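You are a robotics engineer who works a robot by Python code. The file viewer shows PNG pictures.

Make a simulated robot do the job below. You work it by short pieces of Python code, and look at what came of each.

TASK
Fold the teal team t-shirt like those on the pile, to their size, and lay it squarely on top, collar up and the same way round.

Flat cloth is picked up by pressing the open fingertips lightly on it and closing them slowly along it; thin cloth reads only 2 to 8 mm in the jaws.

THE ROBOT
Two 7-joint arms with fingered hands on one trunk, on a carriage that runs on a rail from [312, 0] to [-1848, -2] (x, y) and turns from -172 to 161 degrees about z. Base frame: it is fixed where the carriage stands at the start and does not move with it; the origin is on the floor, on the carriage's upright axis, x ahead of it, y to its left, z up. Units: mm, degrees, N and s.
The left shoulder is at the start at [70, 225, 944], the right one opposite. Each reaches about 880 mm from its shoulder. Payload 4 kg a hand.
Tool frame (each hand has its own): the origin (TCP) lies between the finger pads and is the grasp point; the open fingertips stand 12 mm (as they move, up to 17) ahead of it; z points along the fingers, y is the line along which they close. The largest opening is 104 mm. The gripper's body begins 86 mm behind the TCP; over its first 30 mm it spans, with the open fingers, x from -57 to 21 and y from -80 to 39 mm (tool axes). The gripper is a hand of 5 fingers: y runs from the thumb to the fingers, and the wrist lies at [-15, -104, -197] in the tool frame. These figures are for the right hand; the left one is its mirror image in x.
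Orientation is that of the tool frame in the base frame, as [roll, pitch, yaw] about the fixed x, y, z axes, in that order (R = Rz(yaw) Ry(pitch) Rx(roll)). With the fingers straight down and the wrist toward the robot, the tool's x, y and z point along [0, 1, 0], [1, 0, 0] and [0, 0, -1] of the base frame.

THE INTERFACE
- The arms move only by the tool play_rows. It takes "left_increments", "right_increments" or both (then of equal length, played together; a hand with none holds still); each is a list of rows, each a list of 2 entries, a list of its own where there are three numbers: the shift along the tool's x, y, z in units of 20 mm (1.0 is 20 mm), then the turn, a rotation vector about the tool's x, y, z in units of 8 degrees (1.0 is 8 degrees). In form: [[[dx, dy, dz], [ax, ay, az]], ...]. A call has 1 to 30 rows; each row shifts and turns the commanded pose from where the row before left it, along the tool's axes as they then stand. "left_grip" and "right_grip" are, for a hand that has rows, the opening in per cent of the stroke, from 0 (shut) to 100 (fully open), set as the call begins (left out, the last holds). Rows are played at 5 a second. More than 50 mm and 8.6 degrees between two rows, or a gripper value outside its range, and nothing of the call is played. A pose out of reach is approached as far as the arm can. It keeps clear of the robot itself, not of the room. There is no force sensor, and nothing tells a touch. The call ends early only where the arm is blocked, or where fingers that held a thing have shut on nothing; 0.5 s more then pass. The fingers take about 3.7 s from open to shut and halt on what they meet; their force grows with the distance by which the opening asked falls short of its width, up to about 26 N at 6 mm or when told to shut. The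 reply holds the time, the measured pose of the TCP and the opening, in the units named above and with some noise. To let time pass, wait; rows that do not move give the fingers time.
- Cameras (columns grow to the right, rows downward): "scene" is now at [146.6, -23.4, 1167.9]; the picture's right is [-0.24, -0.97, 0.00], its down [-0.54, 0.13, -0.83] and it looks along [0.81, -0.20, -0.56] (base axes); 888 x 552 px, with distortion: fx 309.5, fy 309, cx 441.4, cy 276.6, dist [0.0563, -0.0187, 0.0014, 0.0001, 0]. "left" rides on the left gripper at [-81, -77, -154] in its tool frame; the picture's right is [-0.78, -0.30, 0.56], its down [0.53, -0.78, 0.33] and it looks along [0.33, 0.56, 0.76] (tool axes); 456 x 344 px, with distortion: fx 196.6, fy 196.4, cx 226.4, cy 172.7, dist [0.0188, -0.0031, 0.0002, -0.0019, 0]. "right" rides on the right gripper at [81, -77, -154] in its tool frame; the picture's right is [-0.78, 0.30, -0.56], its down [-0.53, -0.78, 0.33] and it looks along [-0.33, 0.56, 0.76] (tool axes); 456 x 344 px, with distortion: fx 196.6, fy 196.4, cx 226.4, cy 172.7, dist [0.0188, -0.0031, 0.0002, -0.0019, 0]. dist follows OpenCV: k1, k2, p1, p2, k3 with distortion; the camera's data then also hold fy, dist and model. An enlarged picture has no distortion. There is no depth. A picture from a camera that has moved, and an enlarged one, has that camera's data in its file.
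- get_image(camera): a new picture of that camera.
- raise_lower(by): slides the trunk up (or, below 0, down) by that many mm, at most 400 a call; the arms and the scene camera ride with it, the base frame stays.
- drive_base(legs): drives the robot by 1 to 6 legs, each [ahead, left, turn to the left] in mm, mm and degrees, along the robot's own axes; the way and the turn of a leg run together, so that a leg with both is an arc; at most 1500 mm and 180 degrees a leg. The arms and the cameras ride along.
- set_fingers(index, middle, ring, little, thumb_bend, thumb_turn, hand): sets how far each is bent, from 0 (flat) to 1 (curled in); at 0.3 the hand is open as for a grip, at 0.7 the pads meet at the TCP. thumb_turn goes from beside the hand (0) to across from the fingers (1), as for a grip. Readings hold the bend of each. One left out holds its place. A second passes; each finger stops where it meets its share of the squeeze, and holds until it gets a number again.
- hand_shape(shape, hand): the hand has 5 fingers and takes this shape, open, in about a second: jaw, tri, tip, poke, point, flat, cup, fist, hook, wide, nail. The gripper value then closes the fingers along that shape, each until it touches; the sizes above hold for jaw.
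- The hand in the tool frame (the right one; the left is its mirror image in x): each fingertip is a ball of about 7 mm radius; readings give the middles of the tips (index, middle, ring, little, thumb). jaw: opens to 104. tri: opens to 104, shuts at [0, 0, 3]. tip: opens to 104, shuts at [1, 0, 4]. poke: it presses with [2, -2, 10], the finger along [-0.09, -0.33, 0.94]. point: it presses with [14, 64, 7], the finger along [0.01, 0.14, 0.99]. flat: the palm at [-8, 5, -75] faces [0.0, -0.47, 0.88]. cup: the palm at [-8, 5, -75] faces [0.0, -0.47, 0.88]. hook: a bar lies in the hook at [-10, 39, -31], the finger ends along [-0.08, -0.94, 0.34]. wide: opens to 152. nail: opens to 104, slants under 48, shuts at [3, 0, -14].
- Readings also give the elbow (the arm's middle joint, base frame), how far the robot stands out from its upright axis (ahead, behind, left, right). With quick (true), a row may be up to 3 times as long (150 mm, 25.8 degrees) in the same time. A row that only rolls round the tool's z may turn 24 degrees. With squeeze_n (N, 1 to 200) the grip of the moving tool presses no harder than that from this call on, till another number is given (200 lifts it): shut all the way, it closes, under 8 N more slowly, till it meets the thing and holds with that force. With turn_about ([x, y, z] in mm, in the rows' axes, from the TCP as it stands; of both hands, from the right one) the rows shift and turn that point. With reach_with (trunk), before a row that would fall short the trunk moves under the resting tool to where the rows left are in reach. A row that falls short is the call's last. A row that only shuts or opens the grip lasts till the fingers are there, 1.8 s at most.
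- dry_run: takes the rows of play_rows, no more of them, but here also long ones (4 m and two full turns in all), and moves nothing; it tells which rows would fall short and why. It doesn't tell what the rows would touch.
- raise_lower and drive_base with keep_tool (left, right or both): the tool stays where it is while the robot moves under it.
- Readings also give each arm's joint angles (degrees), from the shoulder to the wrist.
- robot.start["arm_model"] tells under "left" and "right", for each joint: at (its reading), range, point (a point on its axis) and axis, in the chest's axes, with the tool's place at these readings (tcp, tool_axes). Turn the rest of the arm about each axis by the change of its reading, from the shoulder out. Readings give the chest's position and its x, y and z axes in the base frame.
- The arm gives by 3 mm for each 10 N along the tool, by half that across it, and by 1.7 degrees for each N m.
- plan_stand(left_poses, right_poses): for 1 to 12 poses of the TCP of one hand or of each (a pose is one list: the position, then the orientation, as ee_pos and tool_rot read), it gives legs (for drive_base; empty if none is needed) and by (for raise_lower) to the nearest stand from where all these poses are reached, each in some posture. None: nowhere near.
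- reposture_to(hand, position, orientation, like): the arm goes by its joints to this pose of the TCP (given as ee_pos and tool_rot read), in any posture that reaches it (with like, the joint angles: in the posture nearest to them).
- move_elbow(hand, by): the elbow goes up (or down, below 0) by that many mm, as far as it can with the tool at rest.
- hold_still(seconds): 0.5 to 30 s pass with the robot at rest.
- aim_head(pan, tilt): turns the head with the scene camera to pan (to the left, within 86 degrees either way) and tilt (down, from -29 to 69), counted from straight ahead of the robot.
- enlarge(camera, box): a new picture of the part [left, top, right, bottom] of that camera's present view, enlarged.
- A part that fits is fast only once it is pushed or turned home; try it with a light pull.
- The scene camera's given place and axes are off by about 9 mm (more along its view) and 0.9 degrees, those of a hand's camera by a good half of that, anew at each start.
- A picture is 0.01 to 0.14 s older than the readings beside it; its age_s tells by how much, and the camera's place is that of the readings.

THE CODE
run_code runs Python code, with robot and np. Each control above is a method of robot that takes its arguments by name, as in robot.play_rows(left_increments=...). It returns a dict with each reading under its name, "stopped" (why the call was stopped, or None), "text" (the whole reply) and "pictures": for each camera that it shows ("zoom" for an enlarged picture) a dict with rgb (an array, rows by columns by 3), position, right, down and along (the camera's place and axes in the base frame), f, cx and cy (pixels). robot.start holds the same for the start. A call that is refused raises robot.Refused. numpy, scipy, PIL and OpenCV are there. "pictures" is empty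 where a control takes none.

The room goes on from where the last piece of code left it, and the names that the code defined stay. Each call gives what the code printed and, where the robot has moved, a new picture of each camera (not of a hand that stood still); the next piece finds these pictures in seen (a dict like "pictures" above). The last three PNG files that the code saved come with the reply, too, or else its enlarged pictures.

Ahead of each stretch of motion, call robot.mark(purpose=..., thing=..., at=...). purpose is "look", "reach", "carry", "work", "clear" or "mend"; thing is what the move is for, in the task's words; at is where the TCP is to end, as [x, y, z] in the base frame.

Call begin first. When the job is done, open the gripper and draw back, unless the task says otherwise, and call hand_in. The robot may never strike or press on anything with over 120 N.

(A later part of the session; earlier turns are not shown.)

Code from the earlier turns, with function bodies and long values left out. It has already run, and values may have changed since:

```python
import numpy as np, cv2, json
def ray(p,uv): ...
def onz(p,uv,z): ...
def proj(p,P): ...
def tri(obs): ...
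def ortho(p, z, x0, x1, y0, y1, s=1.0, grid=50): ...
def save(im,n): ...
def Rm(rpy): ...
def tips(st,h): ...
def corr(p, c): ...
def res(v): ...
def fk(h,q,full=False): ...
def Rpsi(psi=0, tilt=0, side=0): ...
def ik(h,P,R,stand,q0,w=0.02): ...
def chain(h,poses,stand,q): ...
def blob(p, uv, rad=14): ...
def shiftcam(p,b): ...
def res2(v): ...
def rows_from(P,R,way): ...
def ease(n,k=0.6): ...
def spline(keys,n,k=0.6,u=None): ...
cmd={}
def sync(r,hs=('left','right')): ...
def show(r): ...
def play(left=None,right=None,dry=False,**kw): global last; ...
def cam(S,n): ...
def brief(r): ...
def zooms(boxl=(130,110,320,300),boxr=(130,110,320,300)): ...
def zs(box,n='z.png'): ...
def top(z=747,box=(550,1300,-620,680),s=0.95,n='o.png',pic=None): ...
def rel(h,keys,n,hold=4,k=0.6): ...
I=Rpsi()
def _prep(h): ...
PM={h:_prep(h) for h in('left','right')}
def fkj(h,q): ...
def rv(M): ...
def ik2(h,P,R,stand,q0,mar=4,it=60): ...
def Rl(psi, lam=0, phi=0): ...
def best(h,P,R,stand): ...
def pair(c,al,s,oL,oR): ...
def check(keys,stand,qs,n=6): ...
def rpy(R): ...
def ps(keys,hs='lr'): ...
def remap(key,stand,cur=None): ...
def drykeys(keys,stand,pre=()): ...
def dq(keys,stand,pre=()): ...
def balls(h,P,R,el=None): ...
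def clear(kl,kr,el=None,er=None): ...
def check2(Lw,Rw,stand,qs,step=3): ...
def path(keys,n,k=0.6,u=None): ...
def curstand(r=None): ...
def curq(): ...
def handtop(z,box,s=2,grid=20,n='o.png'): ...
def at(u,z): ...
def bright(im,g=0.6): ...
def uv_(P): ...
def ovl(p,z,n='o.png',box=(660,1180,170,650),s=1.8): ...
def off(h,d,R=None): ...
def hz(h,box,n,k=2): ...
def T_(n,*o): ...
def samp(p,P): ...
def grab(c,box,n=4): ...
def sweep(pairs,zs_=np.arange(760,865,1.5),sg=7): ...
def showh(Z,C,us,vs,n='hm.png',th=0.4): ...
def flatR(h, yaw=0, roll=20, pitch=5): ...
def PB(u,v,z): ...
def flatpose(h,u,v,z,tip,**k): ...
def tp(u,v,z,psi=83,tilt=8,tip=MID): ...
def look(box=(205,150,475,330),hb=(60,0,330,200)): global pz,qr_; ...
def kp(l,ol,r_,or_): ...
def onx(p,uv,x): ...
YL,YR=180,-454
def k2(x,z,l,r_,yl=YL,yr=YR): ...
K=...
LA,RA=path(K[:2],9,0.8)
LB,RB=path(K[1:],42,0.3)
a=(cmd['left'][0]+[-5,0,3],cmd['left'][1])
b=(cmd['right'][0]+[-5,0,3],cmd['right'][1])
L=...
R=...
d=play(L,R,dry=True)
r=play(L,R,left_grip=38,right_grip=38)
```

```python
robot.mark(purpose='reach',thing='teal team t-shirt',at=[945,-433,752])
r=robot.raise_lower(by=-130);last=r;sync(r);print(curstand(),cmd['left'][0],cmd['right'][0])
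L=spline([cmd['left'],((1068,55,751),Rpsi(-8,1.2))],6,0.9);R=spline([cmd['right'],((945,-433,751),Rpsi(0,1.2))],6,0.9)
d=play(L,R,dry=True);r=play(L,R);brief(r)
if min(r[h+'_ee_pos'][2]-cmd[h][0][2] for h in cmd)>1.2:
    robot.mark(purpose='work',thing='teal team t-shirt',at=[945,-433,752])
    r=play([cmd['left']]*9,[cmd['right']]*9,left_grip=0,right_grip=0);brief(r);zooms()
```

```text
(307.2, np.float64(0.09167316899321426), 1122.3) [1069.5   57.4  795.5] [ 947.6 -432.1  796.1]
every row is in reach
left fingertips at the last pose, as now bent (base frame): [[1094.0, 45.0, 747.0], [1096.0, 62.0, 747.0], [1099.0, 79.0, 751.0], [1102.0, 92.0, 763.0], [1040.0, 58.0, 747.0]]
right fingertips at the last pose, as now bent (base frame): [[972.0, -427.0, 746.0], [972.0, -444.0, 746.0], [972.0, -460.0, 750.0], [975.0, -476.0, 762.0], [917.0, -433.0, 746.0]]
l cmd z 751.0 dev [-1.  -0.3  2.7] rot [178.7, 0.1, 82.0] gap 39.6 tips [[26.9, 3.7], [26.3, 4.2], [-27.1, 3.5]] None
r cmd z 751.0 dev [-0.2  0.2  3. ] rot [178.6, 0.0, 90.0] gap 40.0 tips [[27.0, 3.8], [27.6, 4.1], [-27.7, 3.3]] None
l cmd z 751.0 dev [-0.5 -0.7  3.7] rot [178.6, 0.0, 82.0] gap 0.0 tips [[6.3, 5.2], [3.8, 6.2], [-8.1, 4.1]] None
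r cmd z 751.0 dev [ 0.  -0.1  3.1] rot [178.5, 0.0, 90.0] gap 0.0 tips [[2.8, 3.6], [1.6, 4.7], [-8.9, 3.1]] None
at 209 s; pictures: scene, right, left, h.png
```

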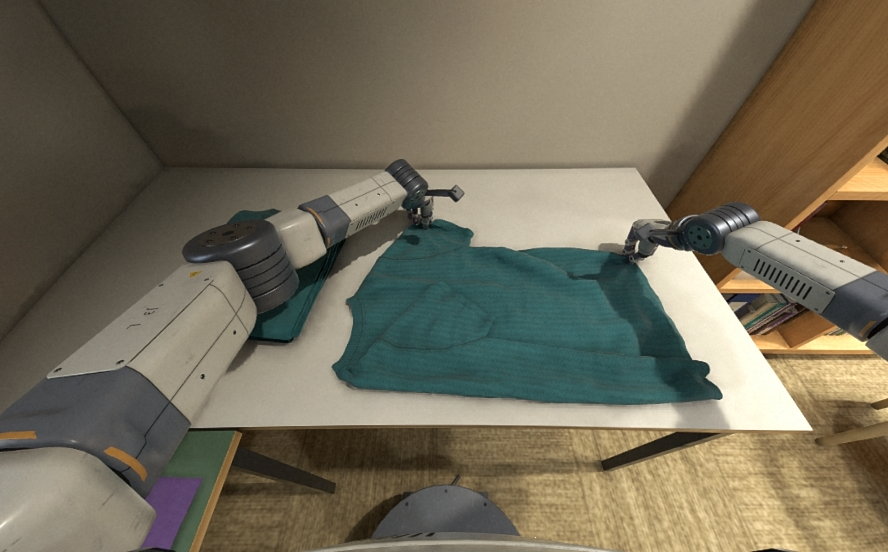

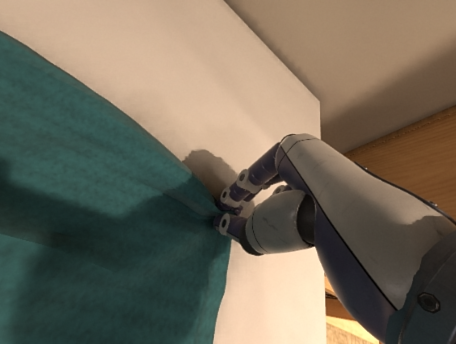

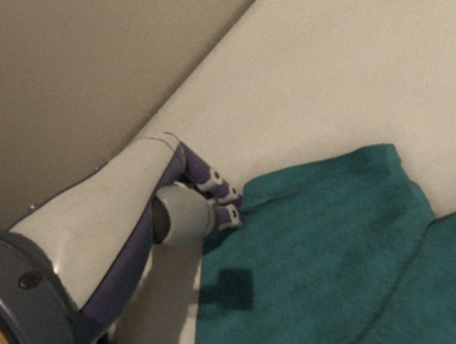

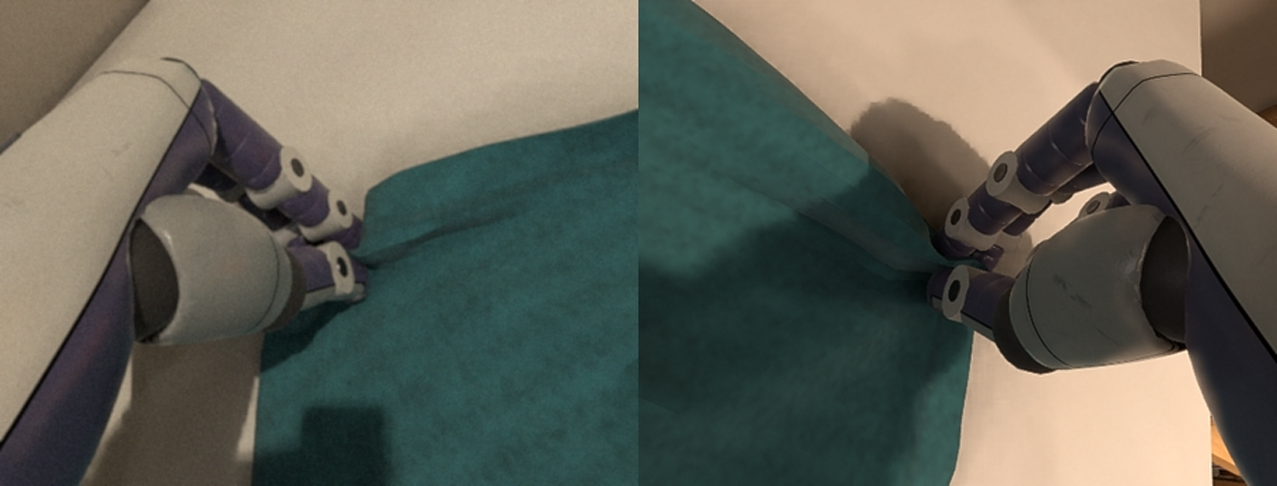

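```python
robot.mark(purpose='work',thing='teal team t-shirt',at=[942,-456,785])
L=spline([cmd['left'],((1066,56,765),Rpsi(-8)),((1058,58,790),Rpsi(-8))],7,0.6);R=spline([cmd['right'],((946,-440,763),I),((940,-457,783),I)],7,0.6)
r=play(L,R);show(r);p=top(box=(550,1150,-560,300),s=1.3)
```

```text
t 210.7 stopped None
left [1057.7, 57.7, 789.4] [-179.8, -0.2, 81.9] gap 0.0 dev [-0.3 -0.3 -0.6] q [ 74.  12. -82.  52.  51. -53.  41.]
   tips [[-6.6, 6.3, 5.2], [9.0, 3.8, 6.2], [28.9, 0.3, 0.7], [42.1, 2.3, -11.7], [-0.8, -6.5, 4.8]] z [784.2 783.2 788.8 801.2 784.6]
right [940.2, -456.7, 782.1] [-179.8, 0.0, 90.0] gap 0.0 dev [ 0.2  0.3 -0.9] q [ 58.  64. -68.  77.  68. -44.  18.]
   tips [[6.9, 2.8, 3.6], [-6.9, 1.6, 4.7], [-27.7, -0.6, -0.5], [-42.5, 2.2, -11.6], [1.0, -8.9, 3.1]] z [778.5 777.4 782.6 793.7 779. ]
at 211 s; pictures: scene, right, left, o.png
```

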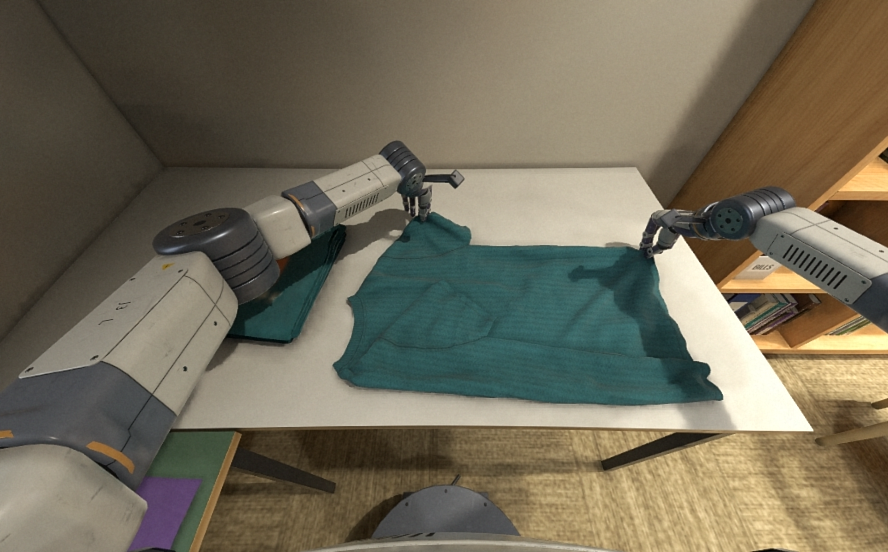

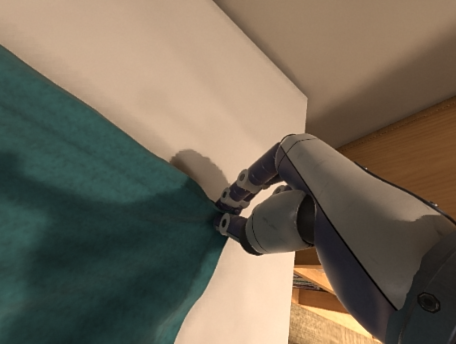

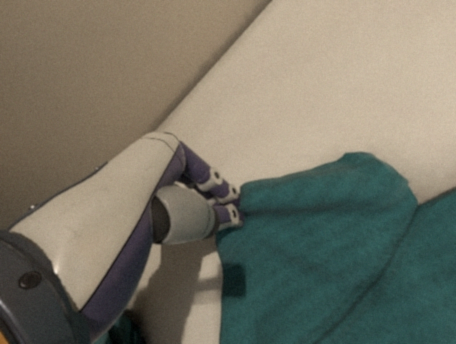

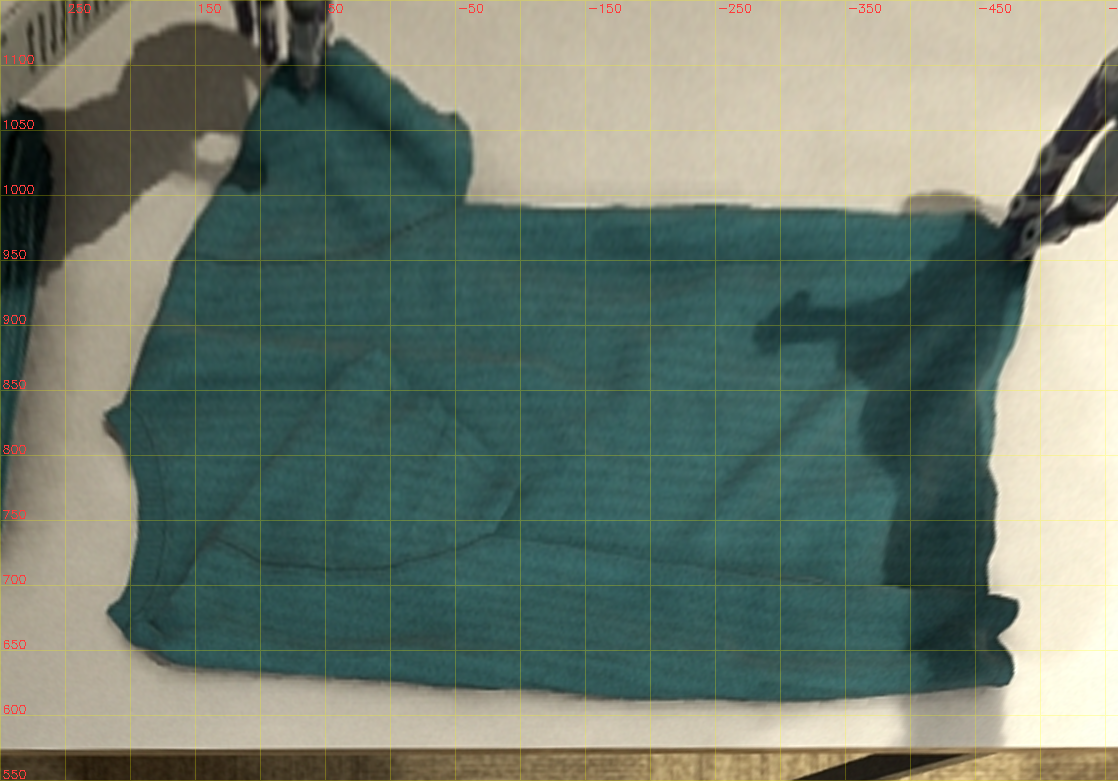

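```python
robot.mark(purpose='work',thing='teal team t-shirt',at=[820,-453,770])
th=np.radians(15+(180-15-4)*ease(26,0.5))
def arc(x0,x1,y0,y1,hh,z1,t,start,Rr):
    c,a=(x0+x1)/2,(x0-x1)/2;f=(1-np.cos(t))/2
    return (np.array([c+a*np.cos(t),y0+(y1-y0)*f,752+(z1-752)*f+hh*np.sin(t)]),Rr)
L=[arc(1064,728,58,68,142,766,t,None,Rpsi(-8+6*i/25)) for i,t in enumerate(th)]
R=[arc(942,818,-457,-455,72,764,t,None,I) for t in th]
R=[(P+[0,0,12*max(0,1-i/8)],Q) for i,(P,Q) in enumerate(R)]
print(L[0][0],R[0][0],L[-1][0],R[-1][0])
d=play(L,R,dry=True);r=play(L,R);show(r)
p=zs((300,200,780,440),'z.png');p=top(z=752,box=(550,1050,-560,300),s=1.3)
```

```text
[1055.37017494   58.25684003  797.28576856] [ 938.81518361 -456.94863199  787.08768593] [728.40923956  67.98782025 775.88836762] [ 818.15102888 -455.00243595  769.00785041]
every row is in reach
left fingertips at the last pose, as now bent (base frame): [[735.0, 61.0, 770.0], [733.0, 77.0, 769.0], [730.0, 96.0, 775.0], [732.0, 110.0, 787.0], [722.0, 68.0, 770.0]]
right fingertips at the last pose, as now bent (base frame): [[821.0, -448.0, 764.0], [820.0, -462.0, 763.0], [817.0, -482.0, 768.0], [820.0, -497.0, 780.0], [809.0, -454.0, 765.0]]
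t 216.7 stopped None
left [729.0, 68.0, 774.9] [179.9, -0.3, 87.8] gap 0.0 dev [ 0.6  0.  -1. ] q [ 64.  35. -96. 129.  24. -90.  94.]
   tips [[-9.0, 5.5, 4.9], [9.0, 3.8, 6.2], [28.9, 0.3, 0.7], [42.1, 2.3, -11.7], [-0.8, -6.5, 4.8]] z [770.  768.8 774.4 786.8 770.1]
right [818.6, -454.8, 767.6] [-179.8, 0.0, 90.1] gap 0.0 dev [ 0.4  0.2 -1.4] q [ 48.  82. -71. 102.  58. -36.  35.]
   tips [[6.9, 2.8, 3.6], [-6.9, 1.6, 4.7], [-27.7, -0.6, -0.5], [-42.5, 2.2, -11.6], [1.0, -8.9, 3.1]] z [764.  762.9 768.1 779.2 764.5]
at 217 s; pictures: scene, right, left, z.png, o.png
```

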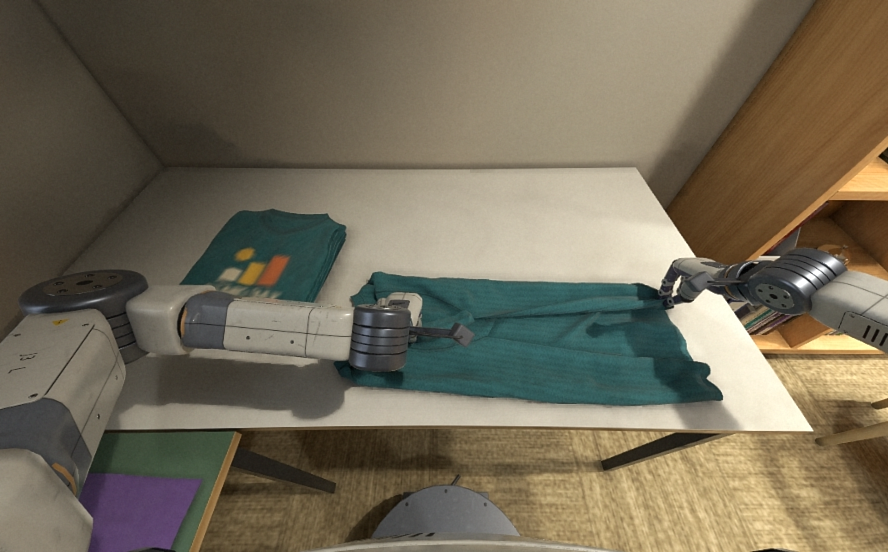

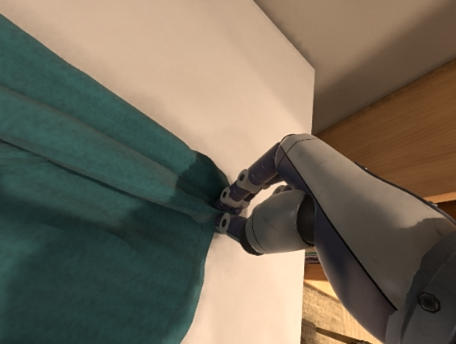

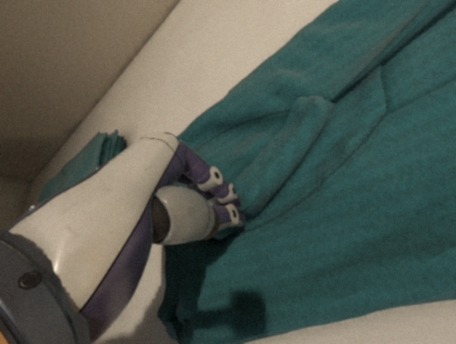

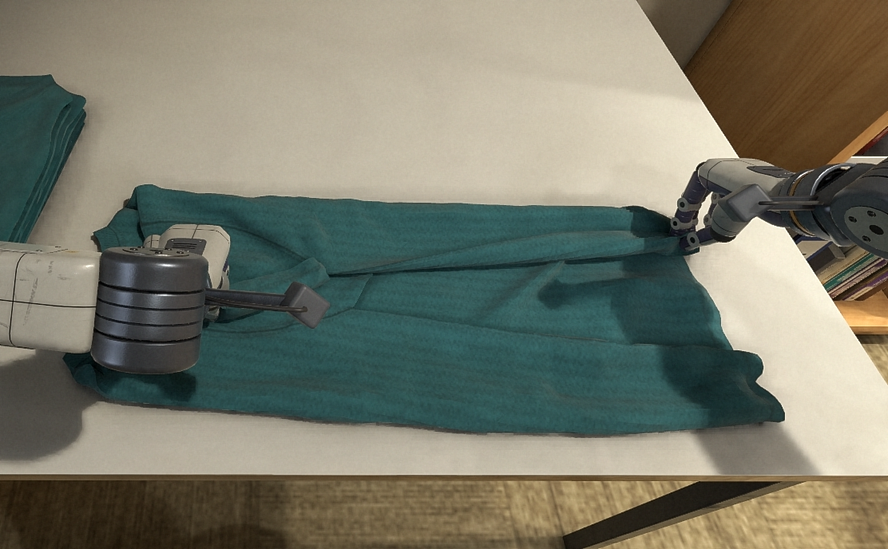

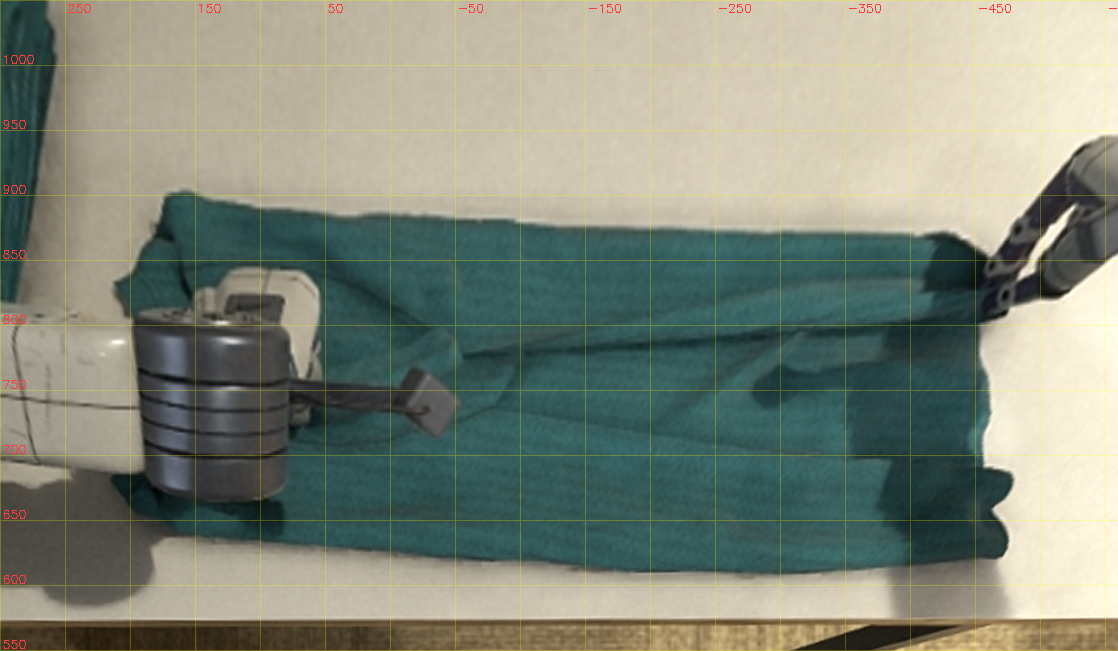

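```python
robot.mark(purpose='clear',thing='teal team t-shirt',at=[830,-455,850])
a=(cmd['left'][0]+[-4,0,4],cmd['left'][1]);b=(cmd['right'][0]+[-4,0,5],cmd['right'][1])
L=spline([cmd['left'],a],5,0)+spline([a,(a[0]+[0,0,35],a[1]),(np.array([900,130,900.]),Rpsi(-25))],10,0.7)
R=spline([cmd['right'],b],5,0)+spline([b,(b[0]+[0,0,35],b[1]),(np.array([790,-440,900.]),Rpsi(-15))],10,0.7)
r=play(L,R,left_grip=42,right_grip=42);show(r)
p=zs((300,230,780,440),'z.png');p=top(z=752,box=(550,1050,-560,300),s=1.3)
```

```text
t 220.2 stopped None
left [900.9, 129.4, 899.5] [179.8, 0.1, 64.8] gap 42.8 dev [ 0.9 -0.6 -0.5] q [ 81.  45. -83. 104.  62. -62.  39.]
   tips [[-6.2, 29.3, 4.0], [11.0, 29.5, 4.1], [28.2, 29.2, -0.1], [43.5, 30.7, -12.2], [-0.2, -30.4, 3.2]] z [895.6 895.5 899.7 911.7 896.2]
right [790.2, -440.4, 899.5] [-179.8, 0.1, 75.1] gap 43.6 dev [ 0.2 -0.4 -0.5] q [ 56.  90. -61. 119.  59. -61.  52.]
   tips [[6.6, 29.4, 3.3], [-10.2, 28.3, 3.7], [-27.8, 30.5, -0.3], [-42.0, 31.6, -12.1], [-0.7, -29.9, 2.9]] z [896.1 895.7 899.7 911.6 896.7]
at 220 s; pictures: scene, right, left, z.png, o.png
```

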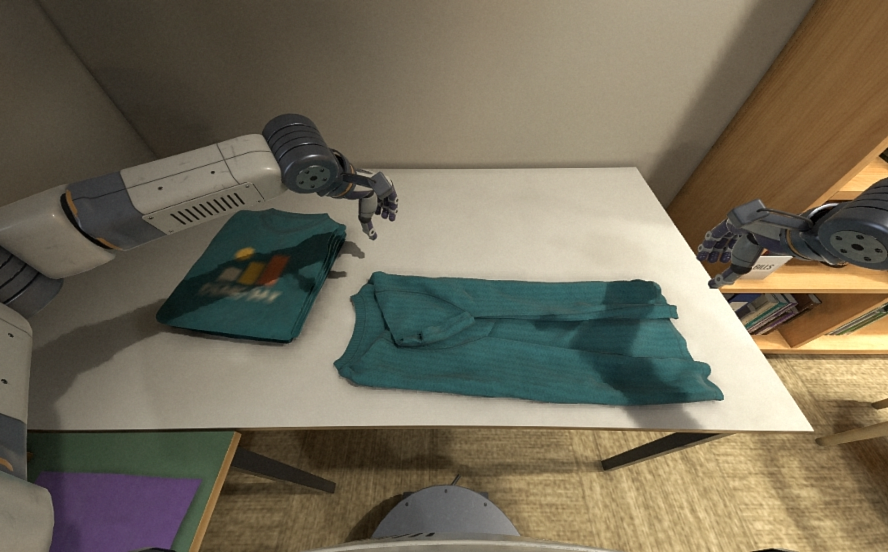

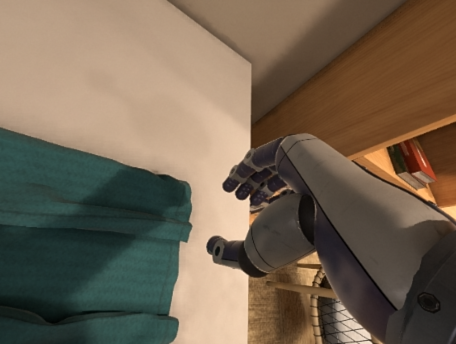

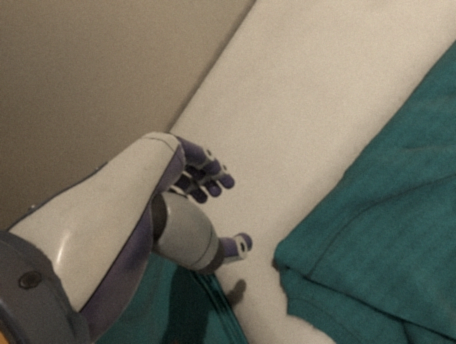

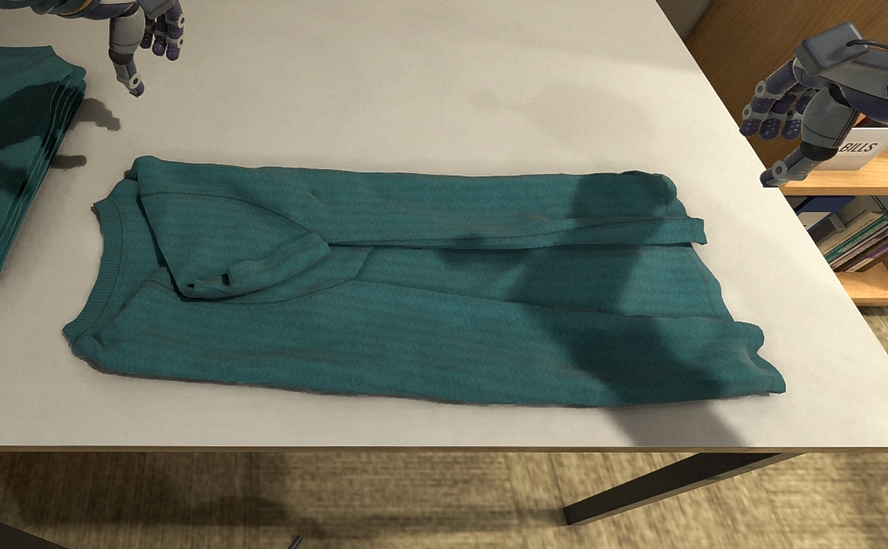

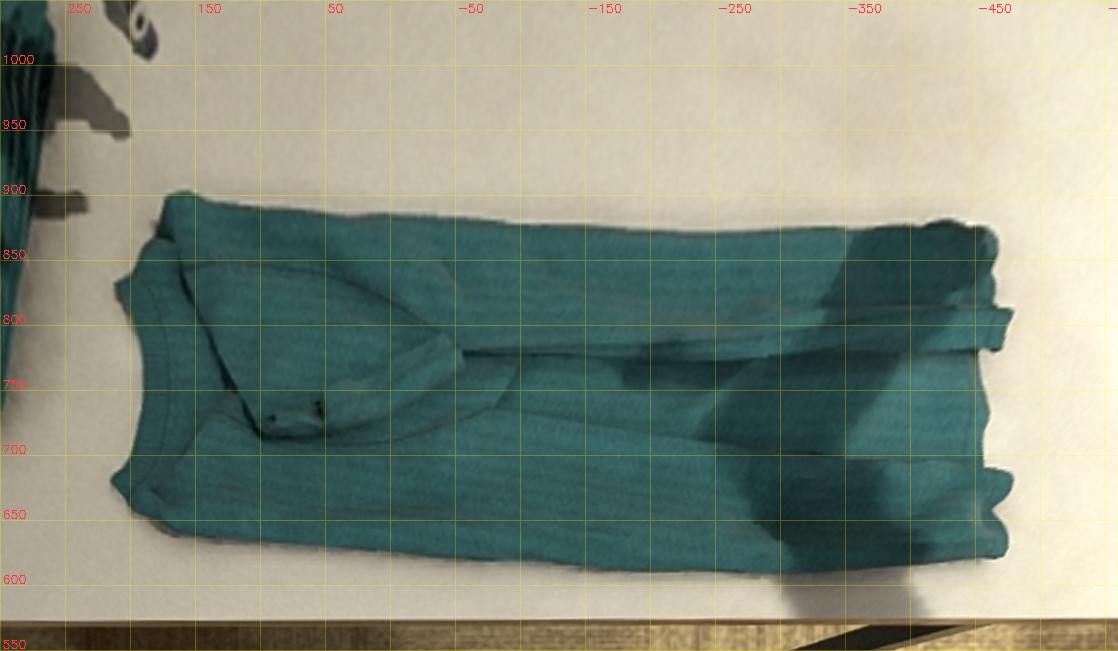

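```python
import inspect
r=robot.get_image(camera='scene')
print(r['text'][:3000])
from PIL import Image
Image.fromarray(r['pictures']['scene']['rgb']).save('now.png')
```

```text
taken
at 220 s; pictures: now.png
```

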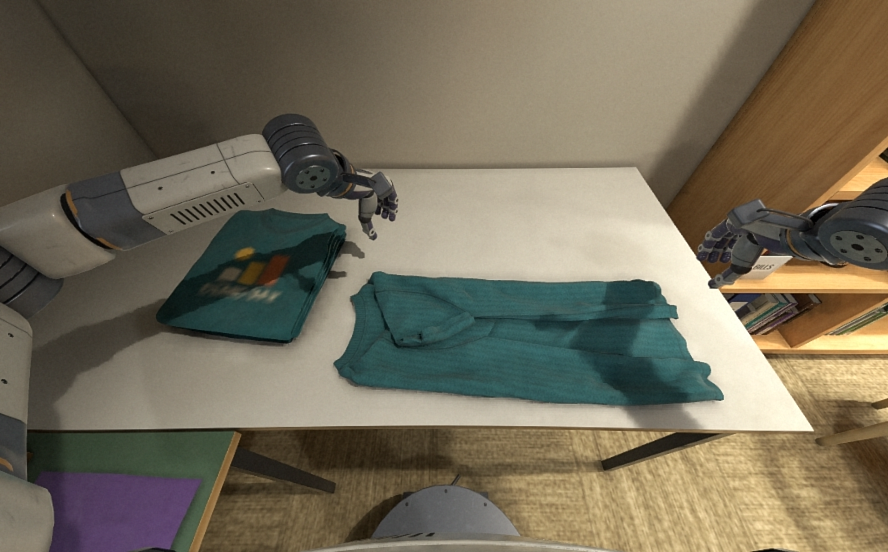

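```python
show(last);print(curstand())
p=top(z=745,box=(560,1150,-620,600),s=1.0,n='o.png')
z=zs((560,230,780,430),'z.png')
```

```text
t 220.2 stopped None
left [900.9, 129.4, 899.5] [179.8, 0.1, 64.8] gap 42.8 dev [ 0.9 -0.6 -0.5] q [ 81.  45. -83. 104.  62. -62.  39.]
   tips [[-6.2, 29.3, 4.0], [11.0, 29.5, 4.1], [28.2, 29.2, -0.1], [43.5, 30.7, -12.2], [-0.2, -30.4, 3.2]] z [895.6 895.5 899.7 911.7 896.2]
right [790.2, -440.4, 899.5] [-179.8, 0.1, 75.1] gap 43.6 dev [ 0.2 -0.4 -0.5] q [ 56.  90. -61. 119.  59. -61.  52.]
   tips [[6.6, 29.4, 3.3], [-10.2, 28.3, 3.7], [-27.8, 30.5, -0.3], [-42.0, 31.6, -12.1], [-0.7, -29.9, 2.9]] z [896.1 895.7 899.7 911.6 896.7]
(307.7, np.float64(0.09740273134101439), 1121.6)
at 220 s; pictures: o.png, z.png
```

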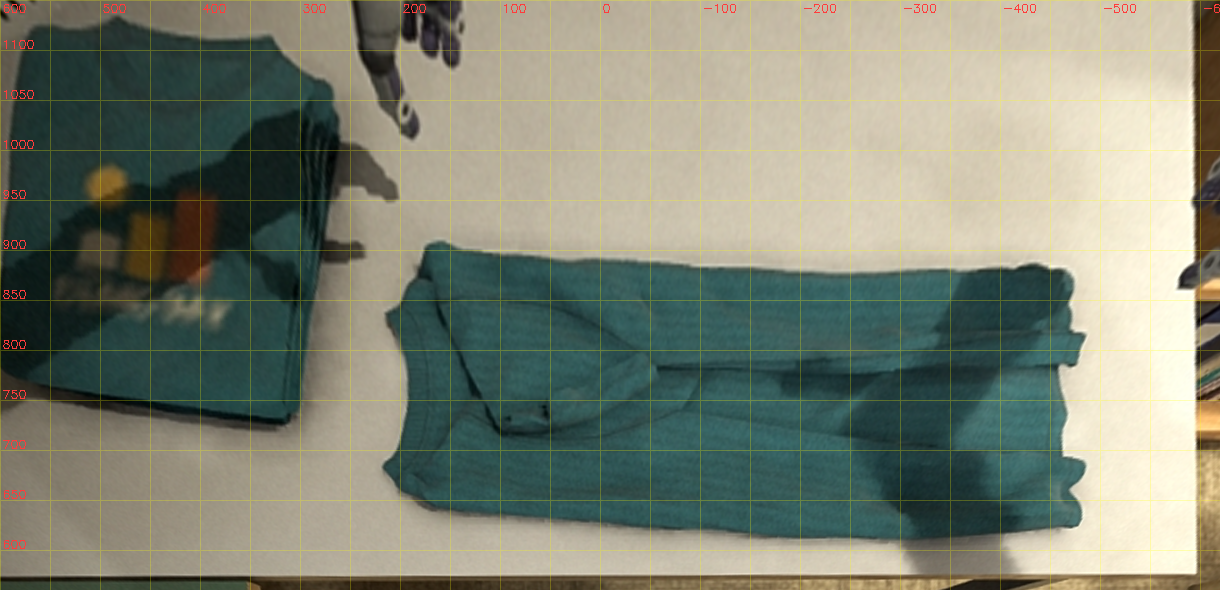

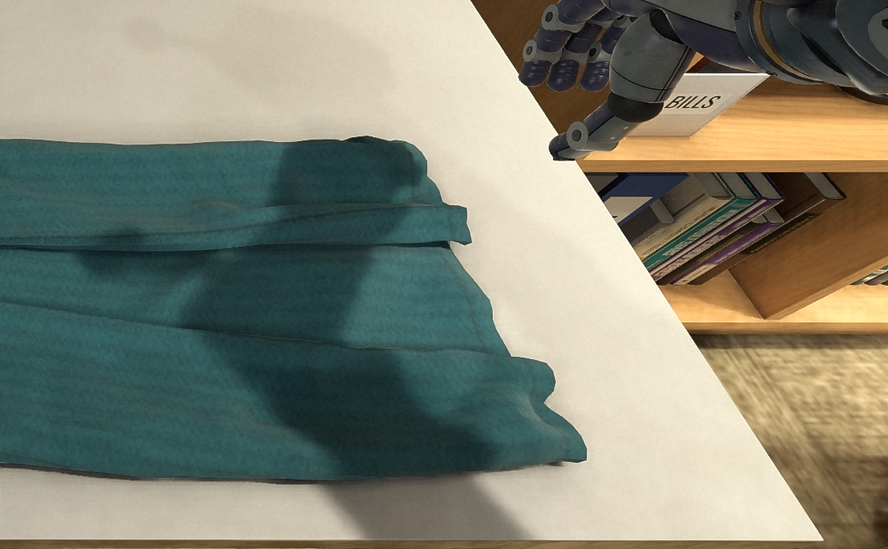

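```python
print(PM['left'][7].T,PM['right'][7].T)
print(PM['left'][3].round(0))
ql0,qr0=curq()
def ikb(h,P,R,stand,q0s):
    best=None
    for q0 in q0s:
        q,e,el=ik2(h,P,R,stand,q0,4)
        if q[5]>10: e+=100
        if best is None or e<best[1]-0.2: best=(q,e,el)
    return best
seeds={'left':[ql0,np.array([60,20,-60,80,60,-50,0.])],'right':[qr0,np.array([60,20,-60,80,60,-50,0.])]}
for zc in (1050,1120,1190):
  for hd in (-35,-25,-15):
    st=(307,hd,zc)
    print('stand',st)
    for h,P,psis in (('left',(850,-432,752),(-60,-75,-90,-105)),('left',(862,-130,1040),(-60,-75,-90,-105)),('left',(872,175,770),(-60,-75,-90,-105)),('right',(648,-438,752),(-90,-60,30,45,60,75,90)),('right',(655,-130,1040),(-90,-60,30,45,60,75,90)),('right',(668,175,770),(-90,-60,30,45,60,75,90))):
        print('  ',h,P,[(ps,int(ikb(h,P,Rpsi(ps,1.2),st,seeds[h])[1])) for ps in psis])
```

```text
[[ -66.  -23. -147.    2. -164. -115. -172.]
 [ 170.  147.  147.  144.  164.  115.  172.]] [[ -66.  -23. -147.    2. -164. -115. -172.]
 [ 170.  147.  147.  144.  164.  115.  172.]]
[[ 70. 155.   0.]
 [ 70. 225.   0.]
 [153. 280.  22.]
 [355. 393.  83.]
 [411. 322. 134.]
 [496. 148. 234.]
 [530. 148. 191.]]
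stand (307, -35, 1050)
   left (850, -432, 752) [(-60, 0), (-75, 0), (-90, 0), (-105, 0)]
   left (862, -130, 1040) [(-60, 0), (-75, 0), (-90, 0), (-105, 0)]
   left (872, 175, 770) [(-60, 0), (-75, 0), (-90, 0), (-105, 0)]
   right (648, -438, 752) [(-90, 0), (-60, 0), (30, 0), (45, 0), (60, 0), (75, 0), (90, 0)]
   right (655, -130, 1040) [(-90, 0), (-60, 0), (30, 0), (45, 0), (60, 0), (75, 0), (90, 0)]
   right (668, 175, 770) [(-90, 177), (-60, 150), (30, 62), (45, 56), (60, 46), (75, 51), (90, 66)]
stand (307, -25, 1050)
   left (850, -432, 752) [(-60, 0), (-75, 0), (-90, 0), (-105, 8)]
   left (862, -130, 1040) [(-60, 0), (-75, 0), (-90, 0), (-105, 0)]
   left (872, 175, 770) [(-60, 0), (-75, 0), (-90, 0), (-105, 0)]
   right (648, -438, 752) [(-90, 0), (-60, 0), (30, 0), (45, 0), (60, 0), (75, 0), (90, 0)]
   right (655, -130, 1040) [(-90, 0), (-60, 0), (30, 0), (45, 0), (60, 0), (75, 0), (90, 0)]
   right (668, 175, 770) [(-90, 143), (-60, 125), (30, 29), (45, 4), (60, 0), (75, 0), (90, 0)]
stand (307, -15, 1050)
   left (850, -432, 752) [(-60, 22), (-75, 21), (-90, 29), (-105, 44)]
   left (862, -130, 1040) [(-60, 0), (-75, 0), (-90, 0), (-105, 0)]
   left (872, 175, 770) [(-60, 0), (-75, 0), (-90, 0), (-105, 0)]
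   right (648, -438, 752) [(-90, 0), (-60, 0), (30, 0), (45, 0), (60, 0), (75, 0), (90, 0)]
   right (655, -130, 1040) [(-90, 0), (-60, 0), (30, 0), (45, 0), (60, 0), (75, 0), (90, 0)]
   right (668, 175, 770) [(-90, 110), (-60, 89), (30, 0), (45, 0), (60, 0), (75, 0), (90, 0)]
stand (307, -35, 1120)
   left (850, -432, 752) [(-60, 0), (-75, 0), (-90, 0), (-105, 0)]
   left (862, -130, 1040) [(-60, 0), (-75, 0), (-90, 0), (-105, 0)]
   left (872, 175, 770) [(-60, 0), (-75, 0), (-90, 0), (-105, 0)]
   right (648, -438, 752) [(-90, 0), (-60, 0), (30, 0), (45, 0), (60, 0), (75, 0), (90, 0)]
   right (655, -130, 1040) [(-90, 0), (-60, 0), (30, 0), (45, 0), (60, 0), (75, 0), (90, 0)]
   right (668, 175, 770) [(-90, 162), (-60, 132), (30, 58), (45, 43), (60, 40), (75, 46), (90, 55)]
stand (307, -25, 1120)
   left (850, -432, 752) [(-60, 0), (-75, 0), (-90, 3), (-105, 19)]
   left (862, -130, 1040) [(-60, 0), (-75, 0), (-90, 0), (-105, 0)]
   left (872, 175, 770) [(-60, 0), (-75, 0), (-90, 0), (-105, 0)]
   right (648, -438, 752) [(-90, 0), (-60, 0), (30, 0), (45, 0), (60, 0), (75, 0), (90, 0)]
   right (655, -130, 1040) [(-90, 0), (-60, 0), (30, 0), (45, 0), (60, 0), (75, 0), (90, 0)]
   right (668, 175, 770) [(-90, 134), (-60, 111), (30, 5), (45, 0), (60, 0), (75, 0), (90, 0)]
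stand (307, -15, 1120)
   left (850, -432, 752) [(-60, 32), (-75, 33), (-90, 40), (-105, 53)]
   left (862, -130, 1040) [(-60, 0), (-75, 0), (-90, 0), (-105, 0)]
   left (872, 175, 770) [(-60, 0), (-75, 0), (-90, 0), (-105, 0)]
   right (648, -438, 752) [(-90, 0), (-60, 0), (30, 0), (45, 0), (60, 0), (75, 0), (90, 0)]
   right (655, -130, 1040) [(-90, 0), (-60, 0), (30, 0), (45, 0), (60, 0), (75, 0), (90, 0)]
   right (668, 175, 770) [(-90, 103), (-60, 82), (30, 0), (45, 0), (60, 0), (75, 0), (90, 0)]
stand (307, -35, 1190)
   left (850, -432, 752) [(-60, 0), (-75, 0), (-90, 0), (-105, 6)]
   left (862, -130, 1040) [(-60, 0), (-75, 0), (-90, 0), (-105, 0)]
   left (872, 175, 770) [(-60, 0), (-75, 0), (-90, 0), (-105, 0)]
   right (648, -438, 752) [(-90, 0), (-60, 0), (30, 0), (45, 0), (60, 0), (75, 0), (90, 0)]
   right (655, -130, 1040) [(-90, 0), (-60, 0), (30, 0), (45, 0), (60, 0), (75, 0), (90, 0)]
   right (668, 175, 770) [(-90, 151), (-60, 130), (30, 33), (45, 30), (60, 34), (75, 43), (90, 62)]
stand (307, -25, 1190)
   left (850, -432, 752) [(-60, 0), (-75, 7), (-90, 19), (-105, 35)]
   left (862, -130, 1040) [(-60, 0), (-75, 0), (-90, 0), (-105, 0)]
   left (872, 175, 770) [(-60, 0), (-75, 0), (-90, 0), (-105, 0)]
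   right (648, -438, 752) [(-90, 0), (-60, 0), (30, 0), (45, 0), (60, 0), (75, 0), (90, 0)]
   right (655, -130, 1040) [(-90, 0), (-60, 0), (30, 0), (45, 0), (60, 0), (75, 0), (90, 0)]
   right (668, 175, 770) [(-90, 127), (-60, 105), (30, 0), (45, 0), (60, 0), (75, 0), (90, 0)]
stand (307, -15, 1190)
   left (850, -432, 752) [(-60, 46), (-75, 48), (-90, 56), (-105, 73)]
   left (862, -130, 1040) [(-60, 0), (-75, 0), (-90, 0), (-105, 0)]
   left (872, 175, 770) [(-60, 0), (-75, 0), (-90, 0), (-105, 0)]
   right (648, -438, 752) [(-90, 0), (-60, 0), (30, 0), (45, 0), (60, 0), (75, 0), (90, 0)]
   right (655, -130, 1040) [(-90, 0), (-60, 0), (30, 3), (45, 0), (60, 0), (75, 0), (90, 0)]
   right (668, 175, 770) [(-90, 96), (-60, 78), (30, 0), (45, 0), (60, 0), (75, 0), (90, 0)]
at 220 s; pictures: none, as the robot has not moved
```

```python
def armballs(h,q,stand):
    x,hd,zc=stand;c,s=np.cos(np.radians(hd)),np.sin(np.radians(hd));C=np.array([[c,-s,0],[s,c,0],[0,0,1]])
    p,T,ax,pt=fkj(h,q);W=lambda a:C@a+[x,0,zc]
    B=balls(h,W(p),C@T,W(pt[3]))
    for t in np.linspace(0,1,7):B.append((W(pt[1])*(1-t)+W(pt[3])*t,65))
    return B
def clear3(ql,qr,stand):
    A=armballs('left',ql,stand);B=armballs('right',qr,stand)
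    a=np.array([p for p,_ in A]);ra=np.array([r for _,r in A]);b=np.array([p for p,_ in B]);rb=np.array([r for _,r in B])
    D=np.linalg.norm(a[:,None]-b[None],axis=2)-ra[:,None]-rb[None];i,j=np.unravel_index(D.argmin(),D.shape)
    return D.min(),int(i),int(j)
def check3(Lw,Rw,stand,qs,step=3,pr=True):
    ql,qr=qs;mx=0;mc=1e9
    for i,(l,r_) in enumerate(zip(Lw,Rw)):
        ql,e1,el=ik2('left',*l,stand,ql,2);qr,e2,er=ik2('right',*r_,stand,qr,2);c=clear3(ql,qr,stand);mx=max(mx,e1,e2);mc=min(mc,c[0])
        if pr and (i%step==0 or i==len(Lw)-1 or max(e1,e2)>1):
            print(i,l[0].round(0),r_[0].round(0),'e %.0f %.0f'%(e1,e2),'clear %.0f %d %d'%c,ql.round(0),qr.round(0),el.round(0),er.round(0))
    return (ql,qr),mx,mc
# H3
st3=(307,-26,1100)
k0=remap((cmd['left'],cmd['right']),curstand(),st3)
print([ (k[0].round(0),rpy(k[1])) for k in k0])
keys=[k0,kp((850,-432,800),(-90,0,0),(648,-438,800),(85,0,0))]
L,R=path(keys,12);q,_,_=check3(L,R,st3,curq())
keys=[kp((850,-432,752),(-90,0,0),(648,-438,752),(85,0,0)),kp((853,-350,950),(-90,0,0),(651,-350,950),(85,0,0)),kp((862,-130,1050),(-90,0,0),(658,-130,1050),(85,0,0)),kp((868,70,950),(-90,10,-90),(664,70,950),(85,15,-90)),kp((872,170,775),(-90,20,-90),(668,170,775),(85,20,-90))]
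L,R=path(keys,24);q,_,_=check3(L,R,st3,q)
print('H4 pinch')
for st in [(x,hd,zc) for x in (307,230) for hd in (5,15,25,35) for zc in (1100,1190)]:
    out=[]
    for pl,pr_ in ((-90,-40),(-90,-60),(-90,-75),(-110,-60),(-70,-60)):
        ql,e1,_=ikb('left',(872,155,760),Rpsi(pl,1.2),st,seeds['left']);qr,e2,_=ikb('right',(668,160,760),Rpsi(pr_,1.2),st,seeds['right'])
        out.append((pl,pr_,int(e1),int(e2),int(clear3(ql,qr,st)[0])))
    print(st,out)
```

```text
[(array([ 896., -144.,  878.]), [180.0, 0.0, 38.9]), (array([ 547., -607.,  878.]), [180.0, 0.0, 48.9])]
0 [ 894. -157.  875.] [ 551. -600.  875.] e 0 0 clear 320 23 23 [ 81.  43. -83. 103.  62. -62.  38.] [ 56.  90. -61. 119.  61. -57.  47.] [ 797.  253. 1062.] [ 138. -546. 1100.]
3 [ 883. -227.  856.] [ 576. -558.  856.] e 0 0 clear 320 23 23 [ 80.  32. -84.  93.  65. -57.  28.] [ 55.  87. -62. 115.  81. -47.   8.] [ 805.  190. 1051.] [ 152. -552. 1088.]
6 [ 868. -319.  831.] [ 608. -504.  831.] e 0 0 clear 217 0 13 [ 79.  17. -85.  74.  73. -52.  10.] [ 55.  75. -62. 104. 104. -57. -42.] [ 796.  101. 1037.] [ 212. -564. 1048.]
9 [ 855. -400.  809.] [ 637. -457.  809.] e 0 0 clear 107 0 13 [ 77.  -0. -82.  49.  83. -51. -14.] [ 59.  59. -63.  93. 110. -77. -72.] [ 758.    8. 1026.] [ 296. -560. 1010.]
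11 [ 850. -432.  800.] [ 648. -438.  800.] e 0 0 clear 75 0 13 [ 77. -10. -79.  32.  89. -52. -29.] [ 61.  53. -65.  88. 109. -84. -82.] [ 725.  -41. 1027.] [ 333. -552. 1000.]
0 [ 850. -429.  772.] [ 648. -435.  772.] e 0 0 clear 75 0 13 [ 74. -11. -79.  29.  89. -50. -32.] [ 58.  52. -66.  87. 108. -82. -84.] [ 718.  -43. 1014.] [ 334. -549.  989.]
3 [ 851. -406.  857.] [ 649. -409.  857.] e 0 0 clear 74 0 13 [ 81.  -1. -79.  48.  87. -56. -19.] [ 65.  53. -63.  94. 111. -87. -73.] [7.590e+02 1.000e+00 1.049e+03] [ 339. -556. 1017.]
6 [ 853. -352.  947.] [ 651. -353.  947.] e 0 0 clear 73 0 13 [ 88.  10. -77.  64.  89. -64. -12.] [ 74.  49. -61. 102. 115. -90. -57.] [ 789.   58. 1090.] [ 368. -555. 1045.]
9 [ 858. -242. 1022.] [ 655. -241. 1022.] e 0 0 clear 73 0 13 [ 92.  27. -72.  83.  95. -72.  -8.] [ 84.  38. -60. 108. 116. -87. -37.] [ 808.  160. 1117.] [ 438. -529. 1078.]
12 [ 863. -101. 1047.] [ 659. -101. 1047.] e 0 0 clear 74 0 13 [ 91.  49. -66.  98. 103. -76. -13.] [ 92.  18. -66. 108. 111. -80. -18.] [ 789.  287. 1111.] [ 526. -458. 1119.]
15 [867.  30. 983.] [663.  30. 983.] e 0 0 clear 73 0 13 [ 76.  75. -62. 109. 114. -66. -33.] [ 96.  -4. -78. 100.  99. -75.  -6.] [ 706.  415. 1083.] [ 592. -340. 1137.]
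18 [869. 111. 902.] [665. 111. 902.] e 0 0 clear 41 23 0 [ 62.  89. -67. 107. 131. -54. -62.] [ 93. -20. -88.  89.  92. -70.  -3.] [ 641.  465. 1095.] [ 611. -248. 1116.]
19 [870. 130. 872.] [666. 130. 872.] e 0 13 clear 46 23 0 [ 58.  91. -70. 105. 137. -52. -72.] [ 83. -21. -87.  88.  82. -74.  -2.] [ 633.  470. 1098.] [ 612. -243. 1112.]
20 [871. 144. 843.] [667. 144. 843.] e 0 29 clear 62 23 0 [ 55.  91. -73. 102. 143. -50. -82.] [ 76. -21. -88.  86.  76. -75.  -1.] [ 631.  471. 1097.] [ 612. -243. 1099.]
21 [871. 156. 816.] [667. 156. 816.] e 0 44 clear 80 23 0 [ 53.  90. -75.  99. 149. -49. -90.] [ 68. -21. -87.  85.  69. -78.  -2.] [ 633.  470. 1094.] [ 609. -242. 1060.]
22 [872. 164. 793.] [668. 164. 793.] e 0 47 clear 94 23 0 [ 51.  89. -77.  96. 153. -49. -97.] [ 64. -21. -88.  84.  66. -78.  -4.] [ 636.  468. 1089.] [ 605. -240. 1033.]
23 [872. 170. 775.] [668. 170. 775.] e 0 49 clear 107 23 0 [  49.   88.  -79.   93.  157.  -49. -102.] [ 60. -21. -88.  83.  62. -78.  -6.] [ 640.  465. 1083.] [ 600. -237. 1011.]
H4 pinch
(307, 5, 1100) [(-90, -40, 0, 0, 36), (-90, -60, 0, 10, 19), (-90, -75, 0, 35, -23), (-110, -60, 0, 10, 16), (-70, -60, 0, 10, 11)]
(307, 5, 1190) [(-90, -40, 0, 0, 46), (-90, -60, 0, 6, 28), (-90, -75, 0, 21, -14), (-110, -60, 0, 6, 29), (-70, -60, 0, 6, 20)]
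(307, 15, 1100) [(-90, -40, 0, 0, 16), (-90, -60, 0, 25, -6), (-90, -75, 0, 40, -28), (-110, -60, 0, 25, -13), (-70, -60, 0, 25, -10)]
(307, 15, 1190) [(-90, -40, 0, 0, 27), (-90, -60, 0, 11, 11), (-90, -75, 0, 36, -13), (-110, -60, 0, 11, -3), (-70, -60, 0, 11, 3)]
(307, 25, 1100) [(-90, -40, 0, 9, -7), (-90, -60, 0, 45, -35), (-90, -75, 0, 34, -44), (-110, -60, 4, 45, -53), (-70, -60, 0, 45, -20)]
(307, 25, 1190) [(-90, -40, 0, 0, 5), (-90, -60, 0, 31, -19), (-90, -75, 0, 57, -34), (-110, -60, 21, 31, -13), (-70, -60, 0, 31, -11)]
(307, 35, 1100) [(-90, -40, 10, 27, -24), (-90, -60, 10, 63, -60), (-90, -75, 10, 54, -85), (-110, -60, 41, 63, -60), (-70, -60, 0, 63, -55)]
(307, 35, 1190) [(-90, -40, 26, 0, 3), (-90, -60, 26, 32, 10), (-90, -75, 26, 58, -5), (-110, -60, 51, 32, 13), (-70, -60, 1, 32, 4)]
(230, 5, 1100) [(-90, -40, 0, 0, 0), (-90, -60, 0, 0, -10), (-90, -75, 0, 9, -14), (-110, -60, 1, 0, -48), (-70, -60, 0, 0, -10)]
(230, 5, 1190) [(-90, -40, 0, 0, 12), (-90, -60, 0, 0, -4), (-90, -75, 0, 12, -15), (-110, -60, 18, 0, -3), (-70, -60, 0, 0, -1)]
(230, 15, 1100) [(-90, -40, 4, 0, -28), (-90, -60, 4, 0, -44), (-90, -75, 4, 15, -60), (-110, -60, 28, 0, -42), (-70, -60, 0, 0, -22)]
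(230, 15, 1190) [(-90, -40, 22, 0, 5), (-90, -60, 22, 0, -16), (-90, -75, 22, 0, -27), (-110, -60, 44, 0, -10), (-70, -60, 0, 0, -21)]
(230, 25, 1100) [(-90, -40, 31, 0, -27), (-90, -60, 31, 10, -52), (-90, -75, 31, 36, -63), (-110, -60, 55, 10, -49), (-70, -60, 7, 10, -56)]
(230, 25, 1190) [(-90, -40, 48, 0, -5), (-90, -60, 48, 0, -26), (-90, -75, 48, 22, -40), (-110, -60, 70, 0, -22), (-70, -60, 24, 0, -33)]
(230, 35, 1100) [(-90, -40, 64, 0, -20), (-90, -60, 64, 28, -56), (-90, -75, 64, 54, -76), (-110, -60, 88, 28, -57), (-70, -60, 36, 28, -67)]
(230, 35, 1190) [(-90, -40, 77, 0, -9), (-90, -60, 77, 15, -35), (-90, -75, 77, 41, -57), (-110, -60, 101, 15, -43), (-70, -60, 54, 15, -47)]
at 220 s; pictures: none, as the robot has not moved
```

```python
robot.mark(purpose='reach',thing='hem corners of the teal t-shirt',at=[850,-433,785])
r=robot.drive_base(legs=[[0,0,-28]],keep_tool='right');last=r;sync(r);print(r['stopped'],curstand());show(r)
k0=(cmd['left'],cmd['right'])
kH=((np.array([850,-433,782.]),Rpsi(-90,0)),(np.array([648,-439,782.]),Rpsi(86,0)))
kM=((np.array([858,-385,850.]),Rpsi(-82,0)),(np.array([662,-440,850.]),Rpsi(62,0)))
L,R=path([k0,kM,kH],16)
q,mx,mc=check3(L,R,curstand(),curq());print(mx,mc)
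play(L,R,dry=True)
```

```text
None (307.5, np.float64(-27.833527000435947), 1121.8)
t 224.9 stopped None
left [892.1, -162.5, 899.4] [179.7, 0.0, 37.0] gap 42.8 dev [0. 0. 0.] q [ 81.  45. -83. 104.  62. -62.  39.]
   tips [[-6.2, 29.3, 4.0], [11.4, 29.4, 2.9], [28.2, 29.2, -0.1], [43.5, 30.7, -12.2], [-0.2, -30.4, 3.2]] z [895.6 896.7 899.7 911.8 896. ]
right [790.8, -439.7, 898.8] [180.0, 0.0, 74.9] gap 43.6 dev [0. 0. 0.] q [ 70.  41. -67.  98.  53. -72.  40.]
   tips [[6.6, 29.4, 3.3], [-10.2, 28.3, 3.7], [-27.8, 30.5, -0.3], [-42.0, 31.6, -12.1], [-0.7, -29.9, 2.9]] z [895.5 895.1 899.1 910.9 895.9]
0 [ 890. -175.  899.] [ 782. -440.  899.] e 0 0 clear 128 0 0 [ 81.  43. -83. 103.  62. -62.  38.] [ 70.  43. -67.  99.  55. -71.  37.] [ 805.  238. 1084.] [ 381. -541. 1039.]
3 [ 881. -234.  895.] [ 744. -440.  895.] e 0 0 clear 133 0 0 [ 82.  34. -83.  95.  64. -60.  32.] [ 68.  51. -65. 103.  68. -64.  16.] [ 812.  184. 1081.] [ 337. -555. 1042.]
6 [ 871. -305.  881.] [ 700. -440.  881.] e 0 0 clear 125 6 13 [ 81.  22. -84.  82.  69. -56.  20.] [ 65.  56. -64. 102.  88. -62. -17.] [ 808.  116. 1073.] [ 302. -561. 1043.]
9 [ 861. -368.  858.] [ 668. -440.  858.] e 0 0 clear 97 0 13 [ 79.  11. -83.  65.  77. -53.   3.] [ 62.  56. -63.  96. 103. -70. -50.] [ 789.   51. 1061.] [ 301. -559. 1034.]
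12 [ 854. -412.  822.] [ 653. -440.  822.] e 0 0 clear 79 0 13 [ 76.   0. -81.  48.  83. -51. -15.] [ 60.  52. -64.  89. 107. -79. -73.] [ 759.   -4. 1042.] [ 319. -552. 1019.]
15 [ 850. -433.  782.] [ 648. -439.  782.] e 0 0 clear 75 0 13 [ 73.  -8. -79.  31.  87. -49. -30.] [ 59.  48. -66.  83. 107. -83. -86.] [ 725.  -44. 1028.] [ 336. -543. 1004.]
0.09620072992360128 75.29647348492401
every row is in reach
left fingertips at the last pose, as now bent (base frame): [[844.0, -462.0, 778.0], [861.0, -462.0, 779.0], [877.0, -462.0, 782.0], [893.0, -464.0, 794.0], [850.0, -403.0, 779.0]]
right fingertips at the last pose, as now bent (base frame): [[644.0, -409.0, 778.0], [661.0, -410.0, 778.0], [678.0, -411.0, 782.0], [692.0, -411.0, 794.0], [646.0, -469.0, 779.0]]
at 225 s; pictures: scene, left
```

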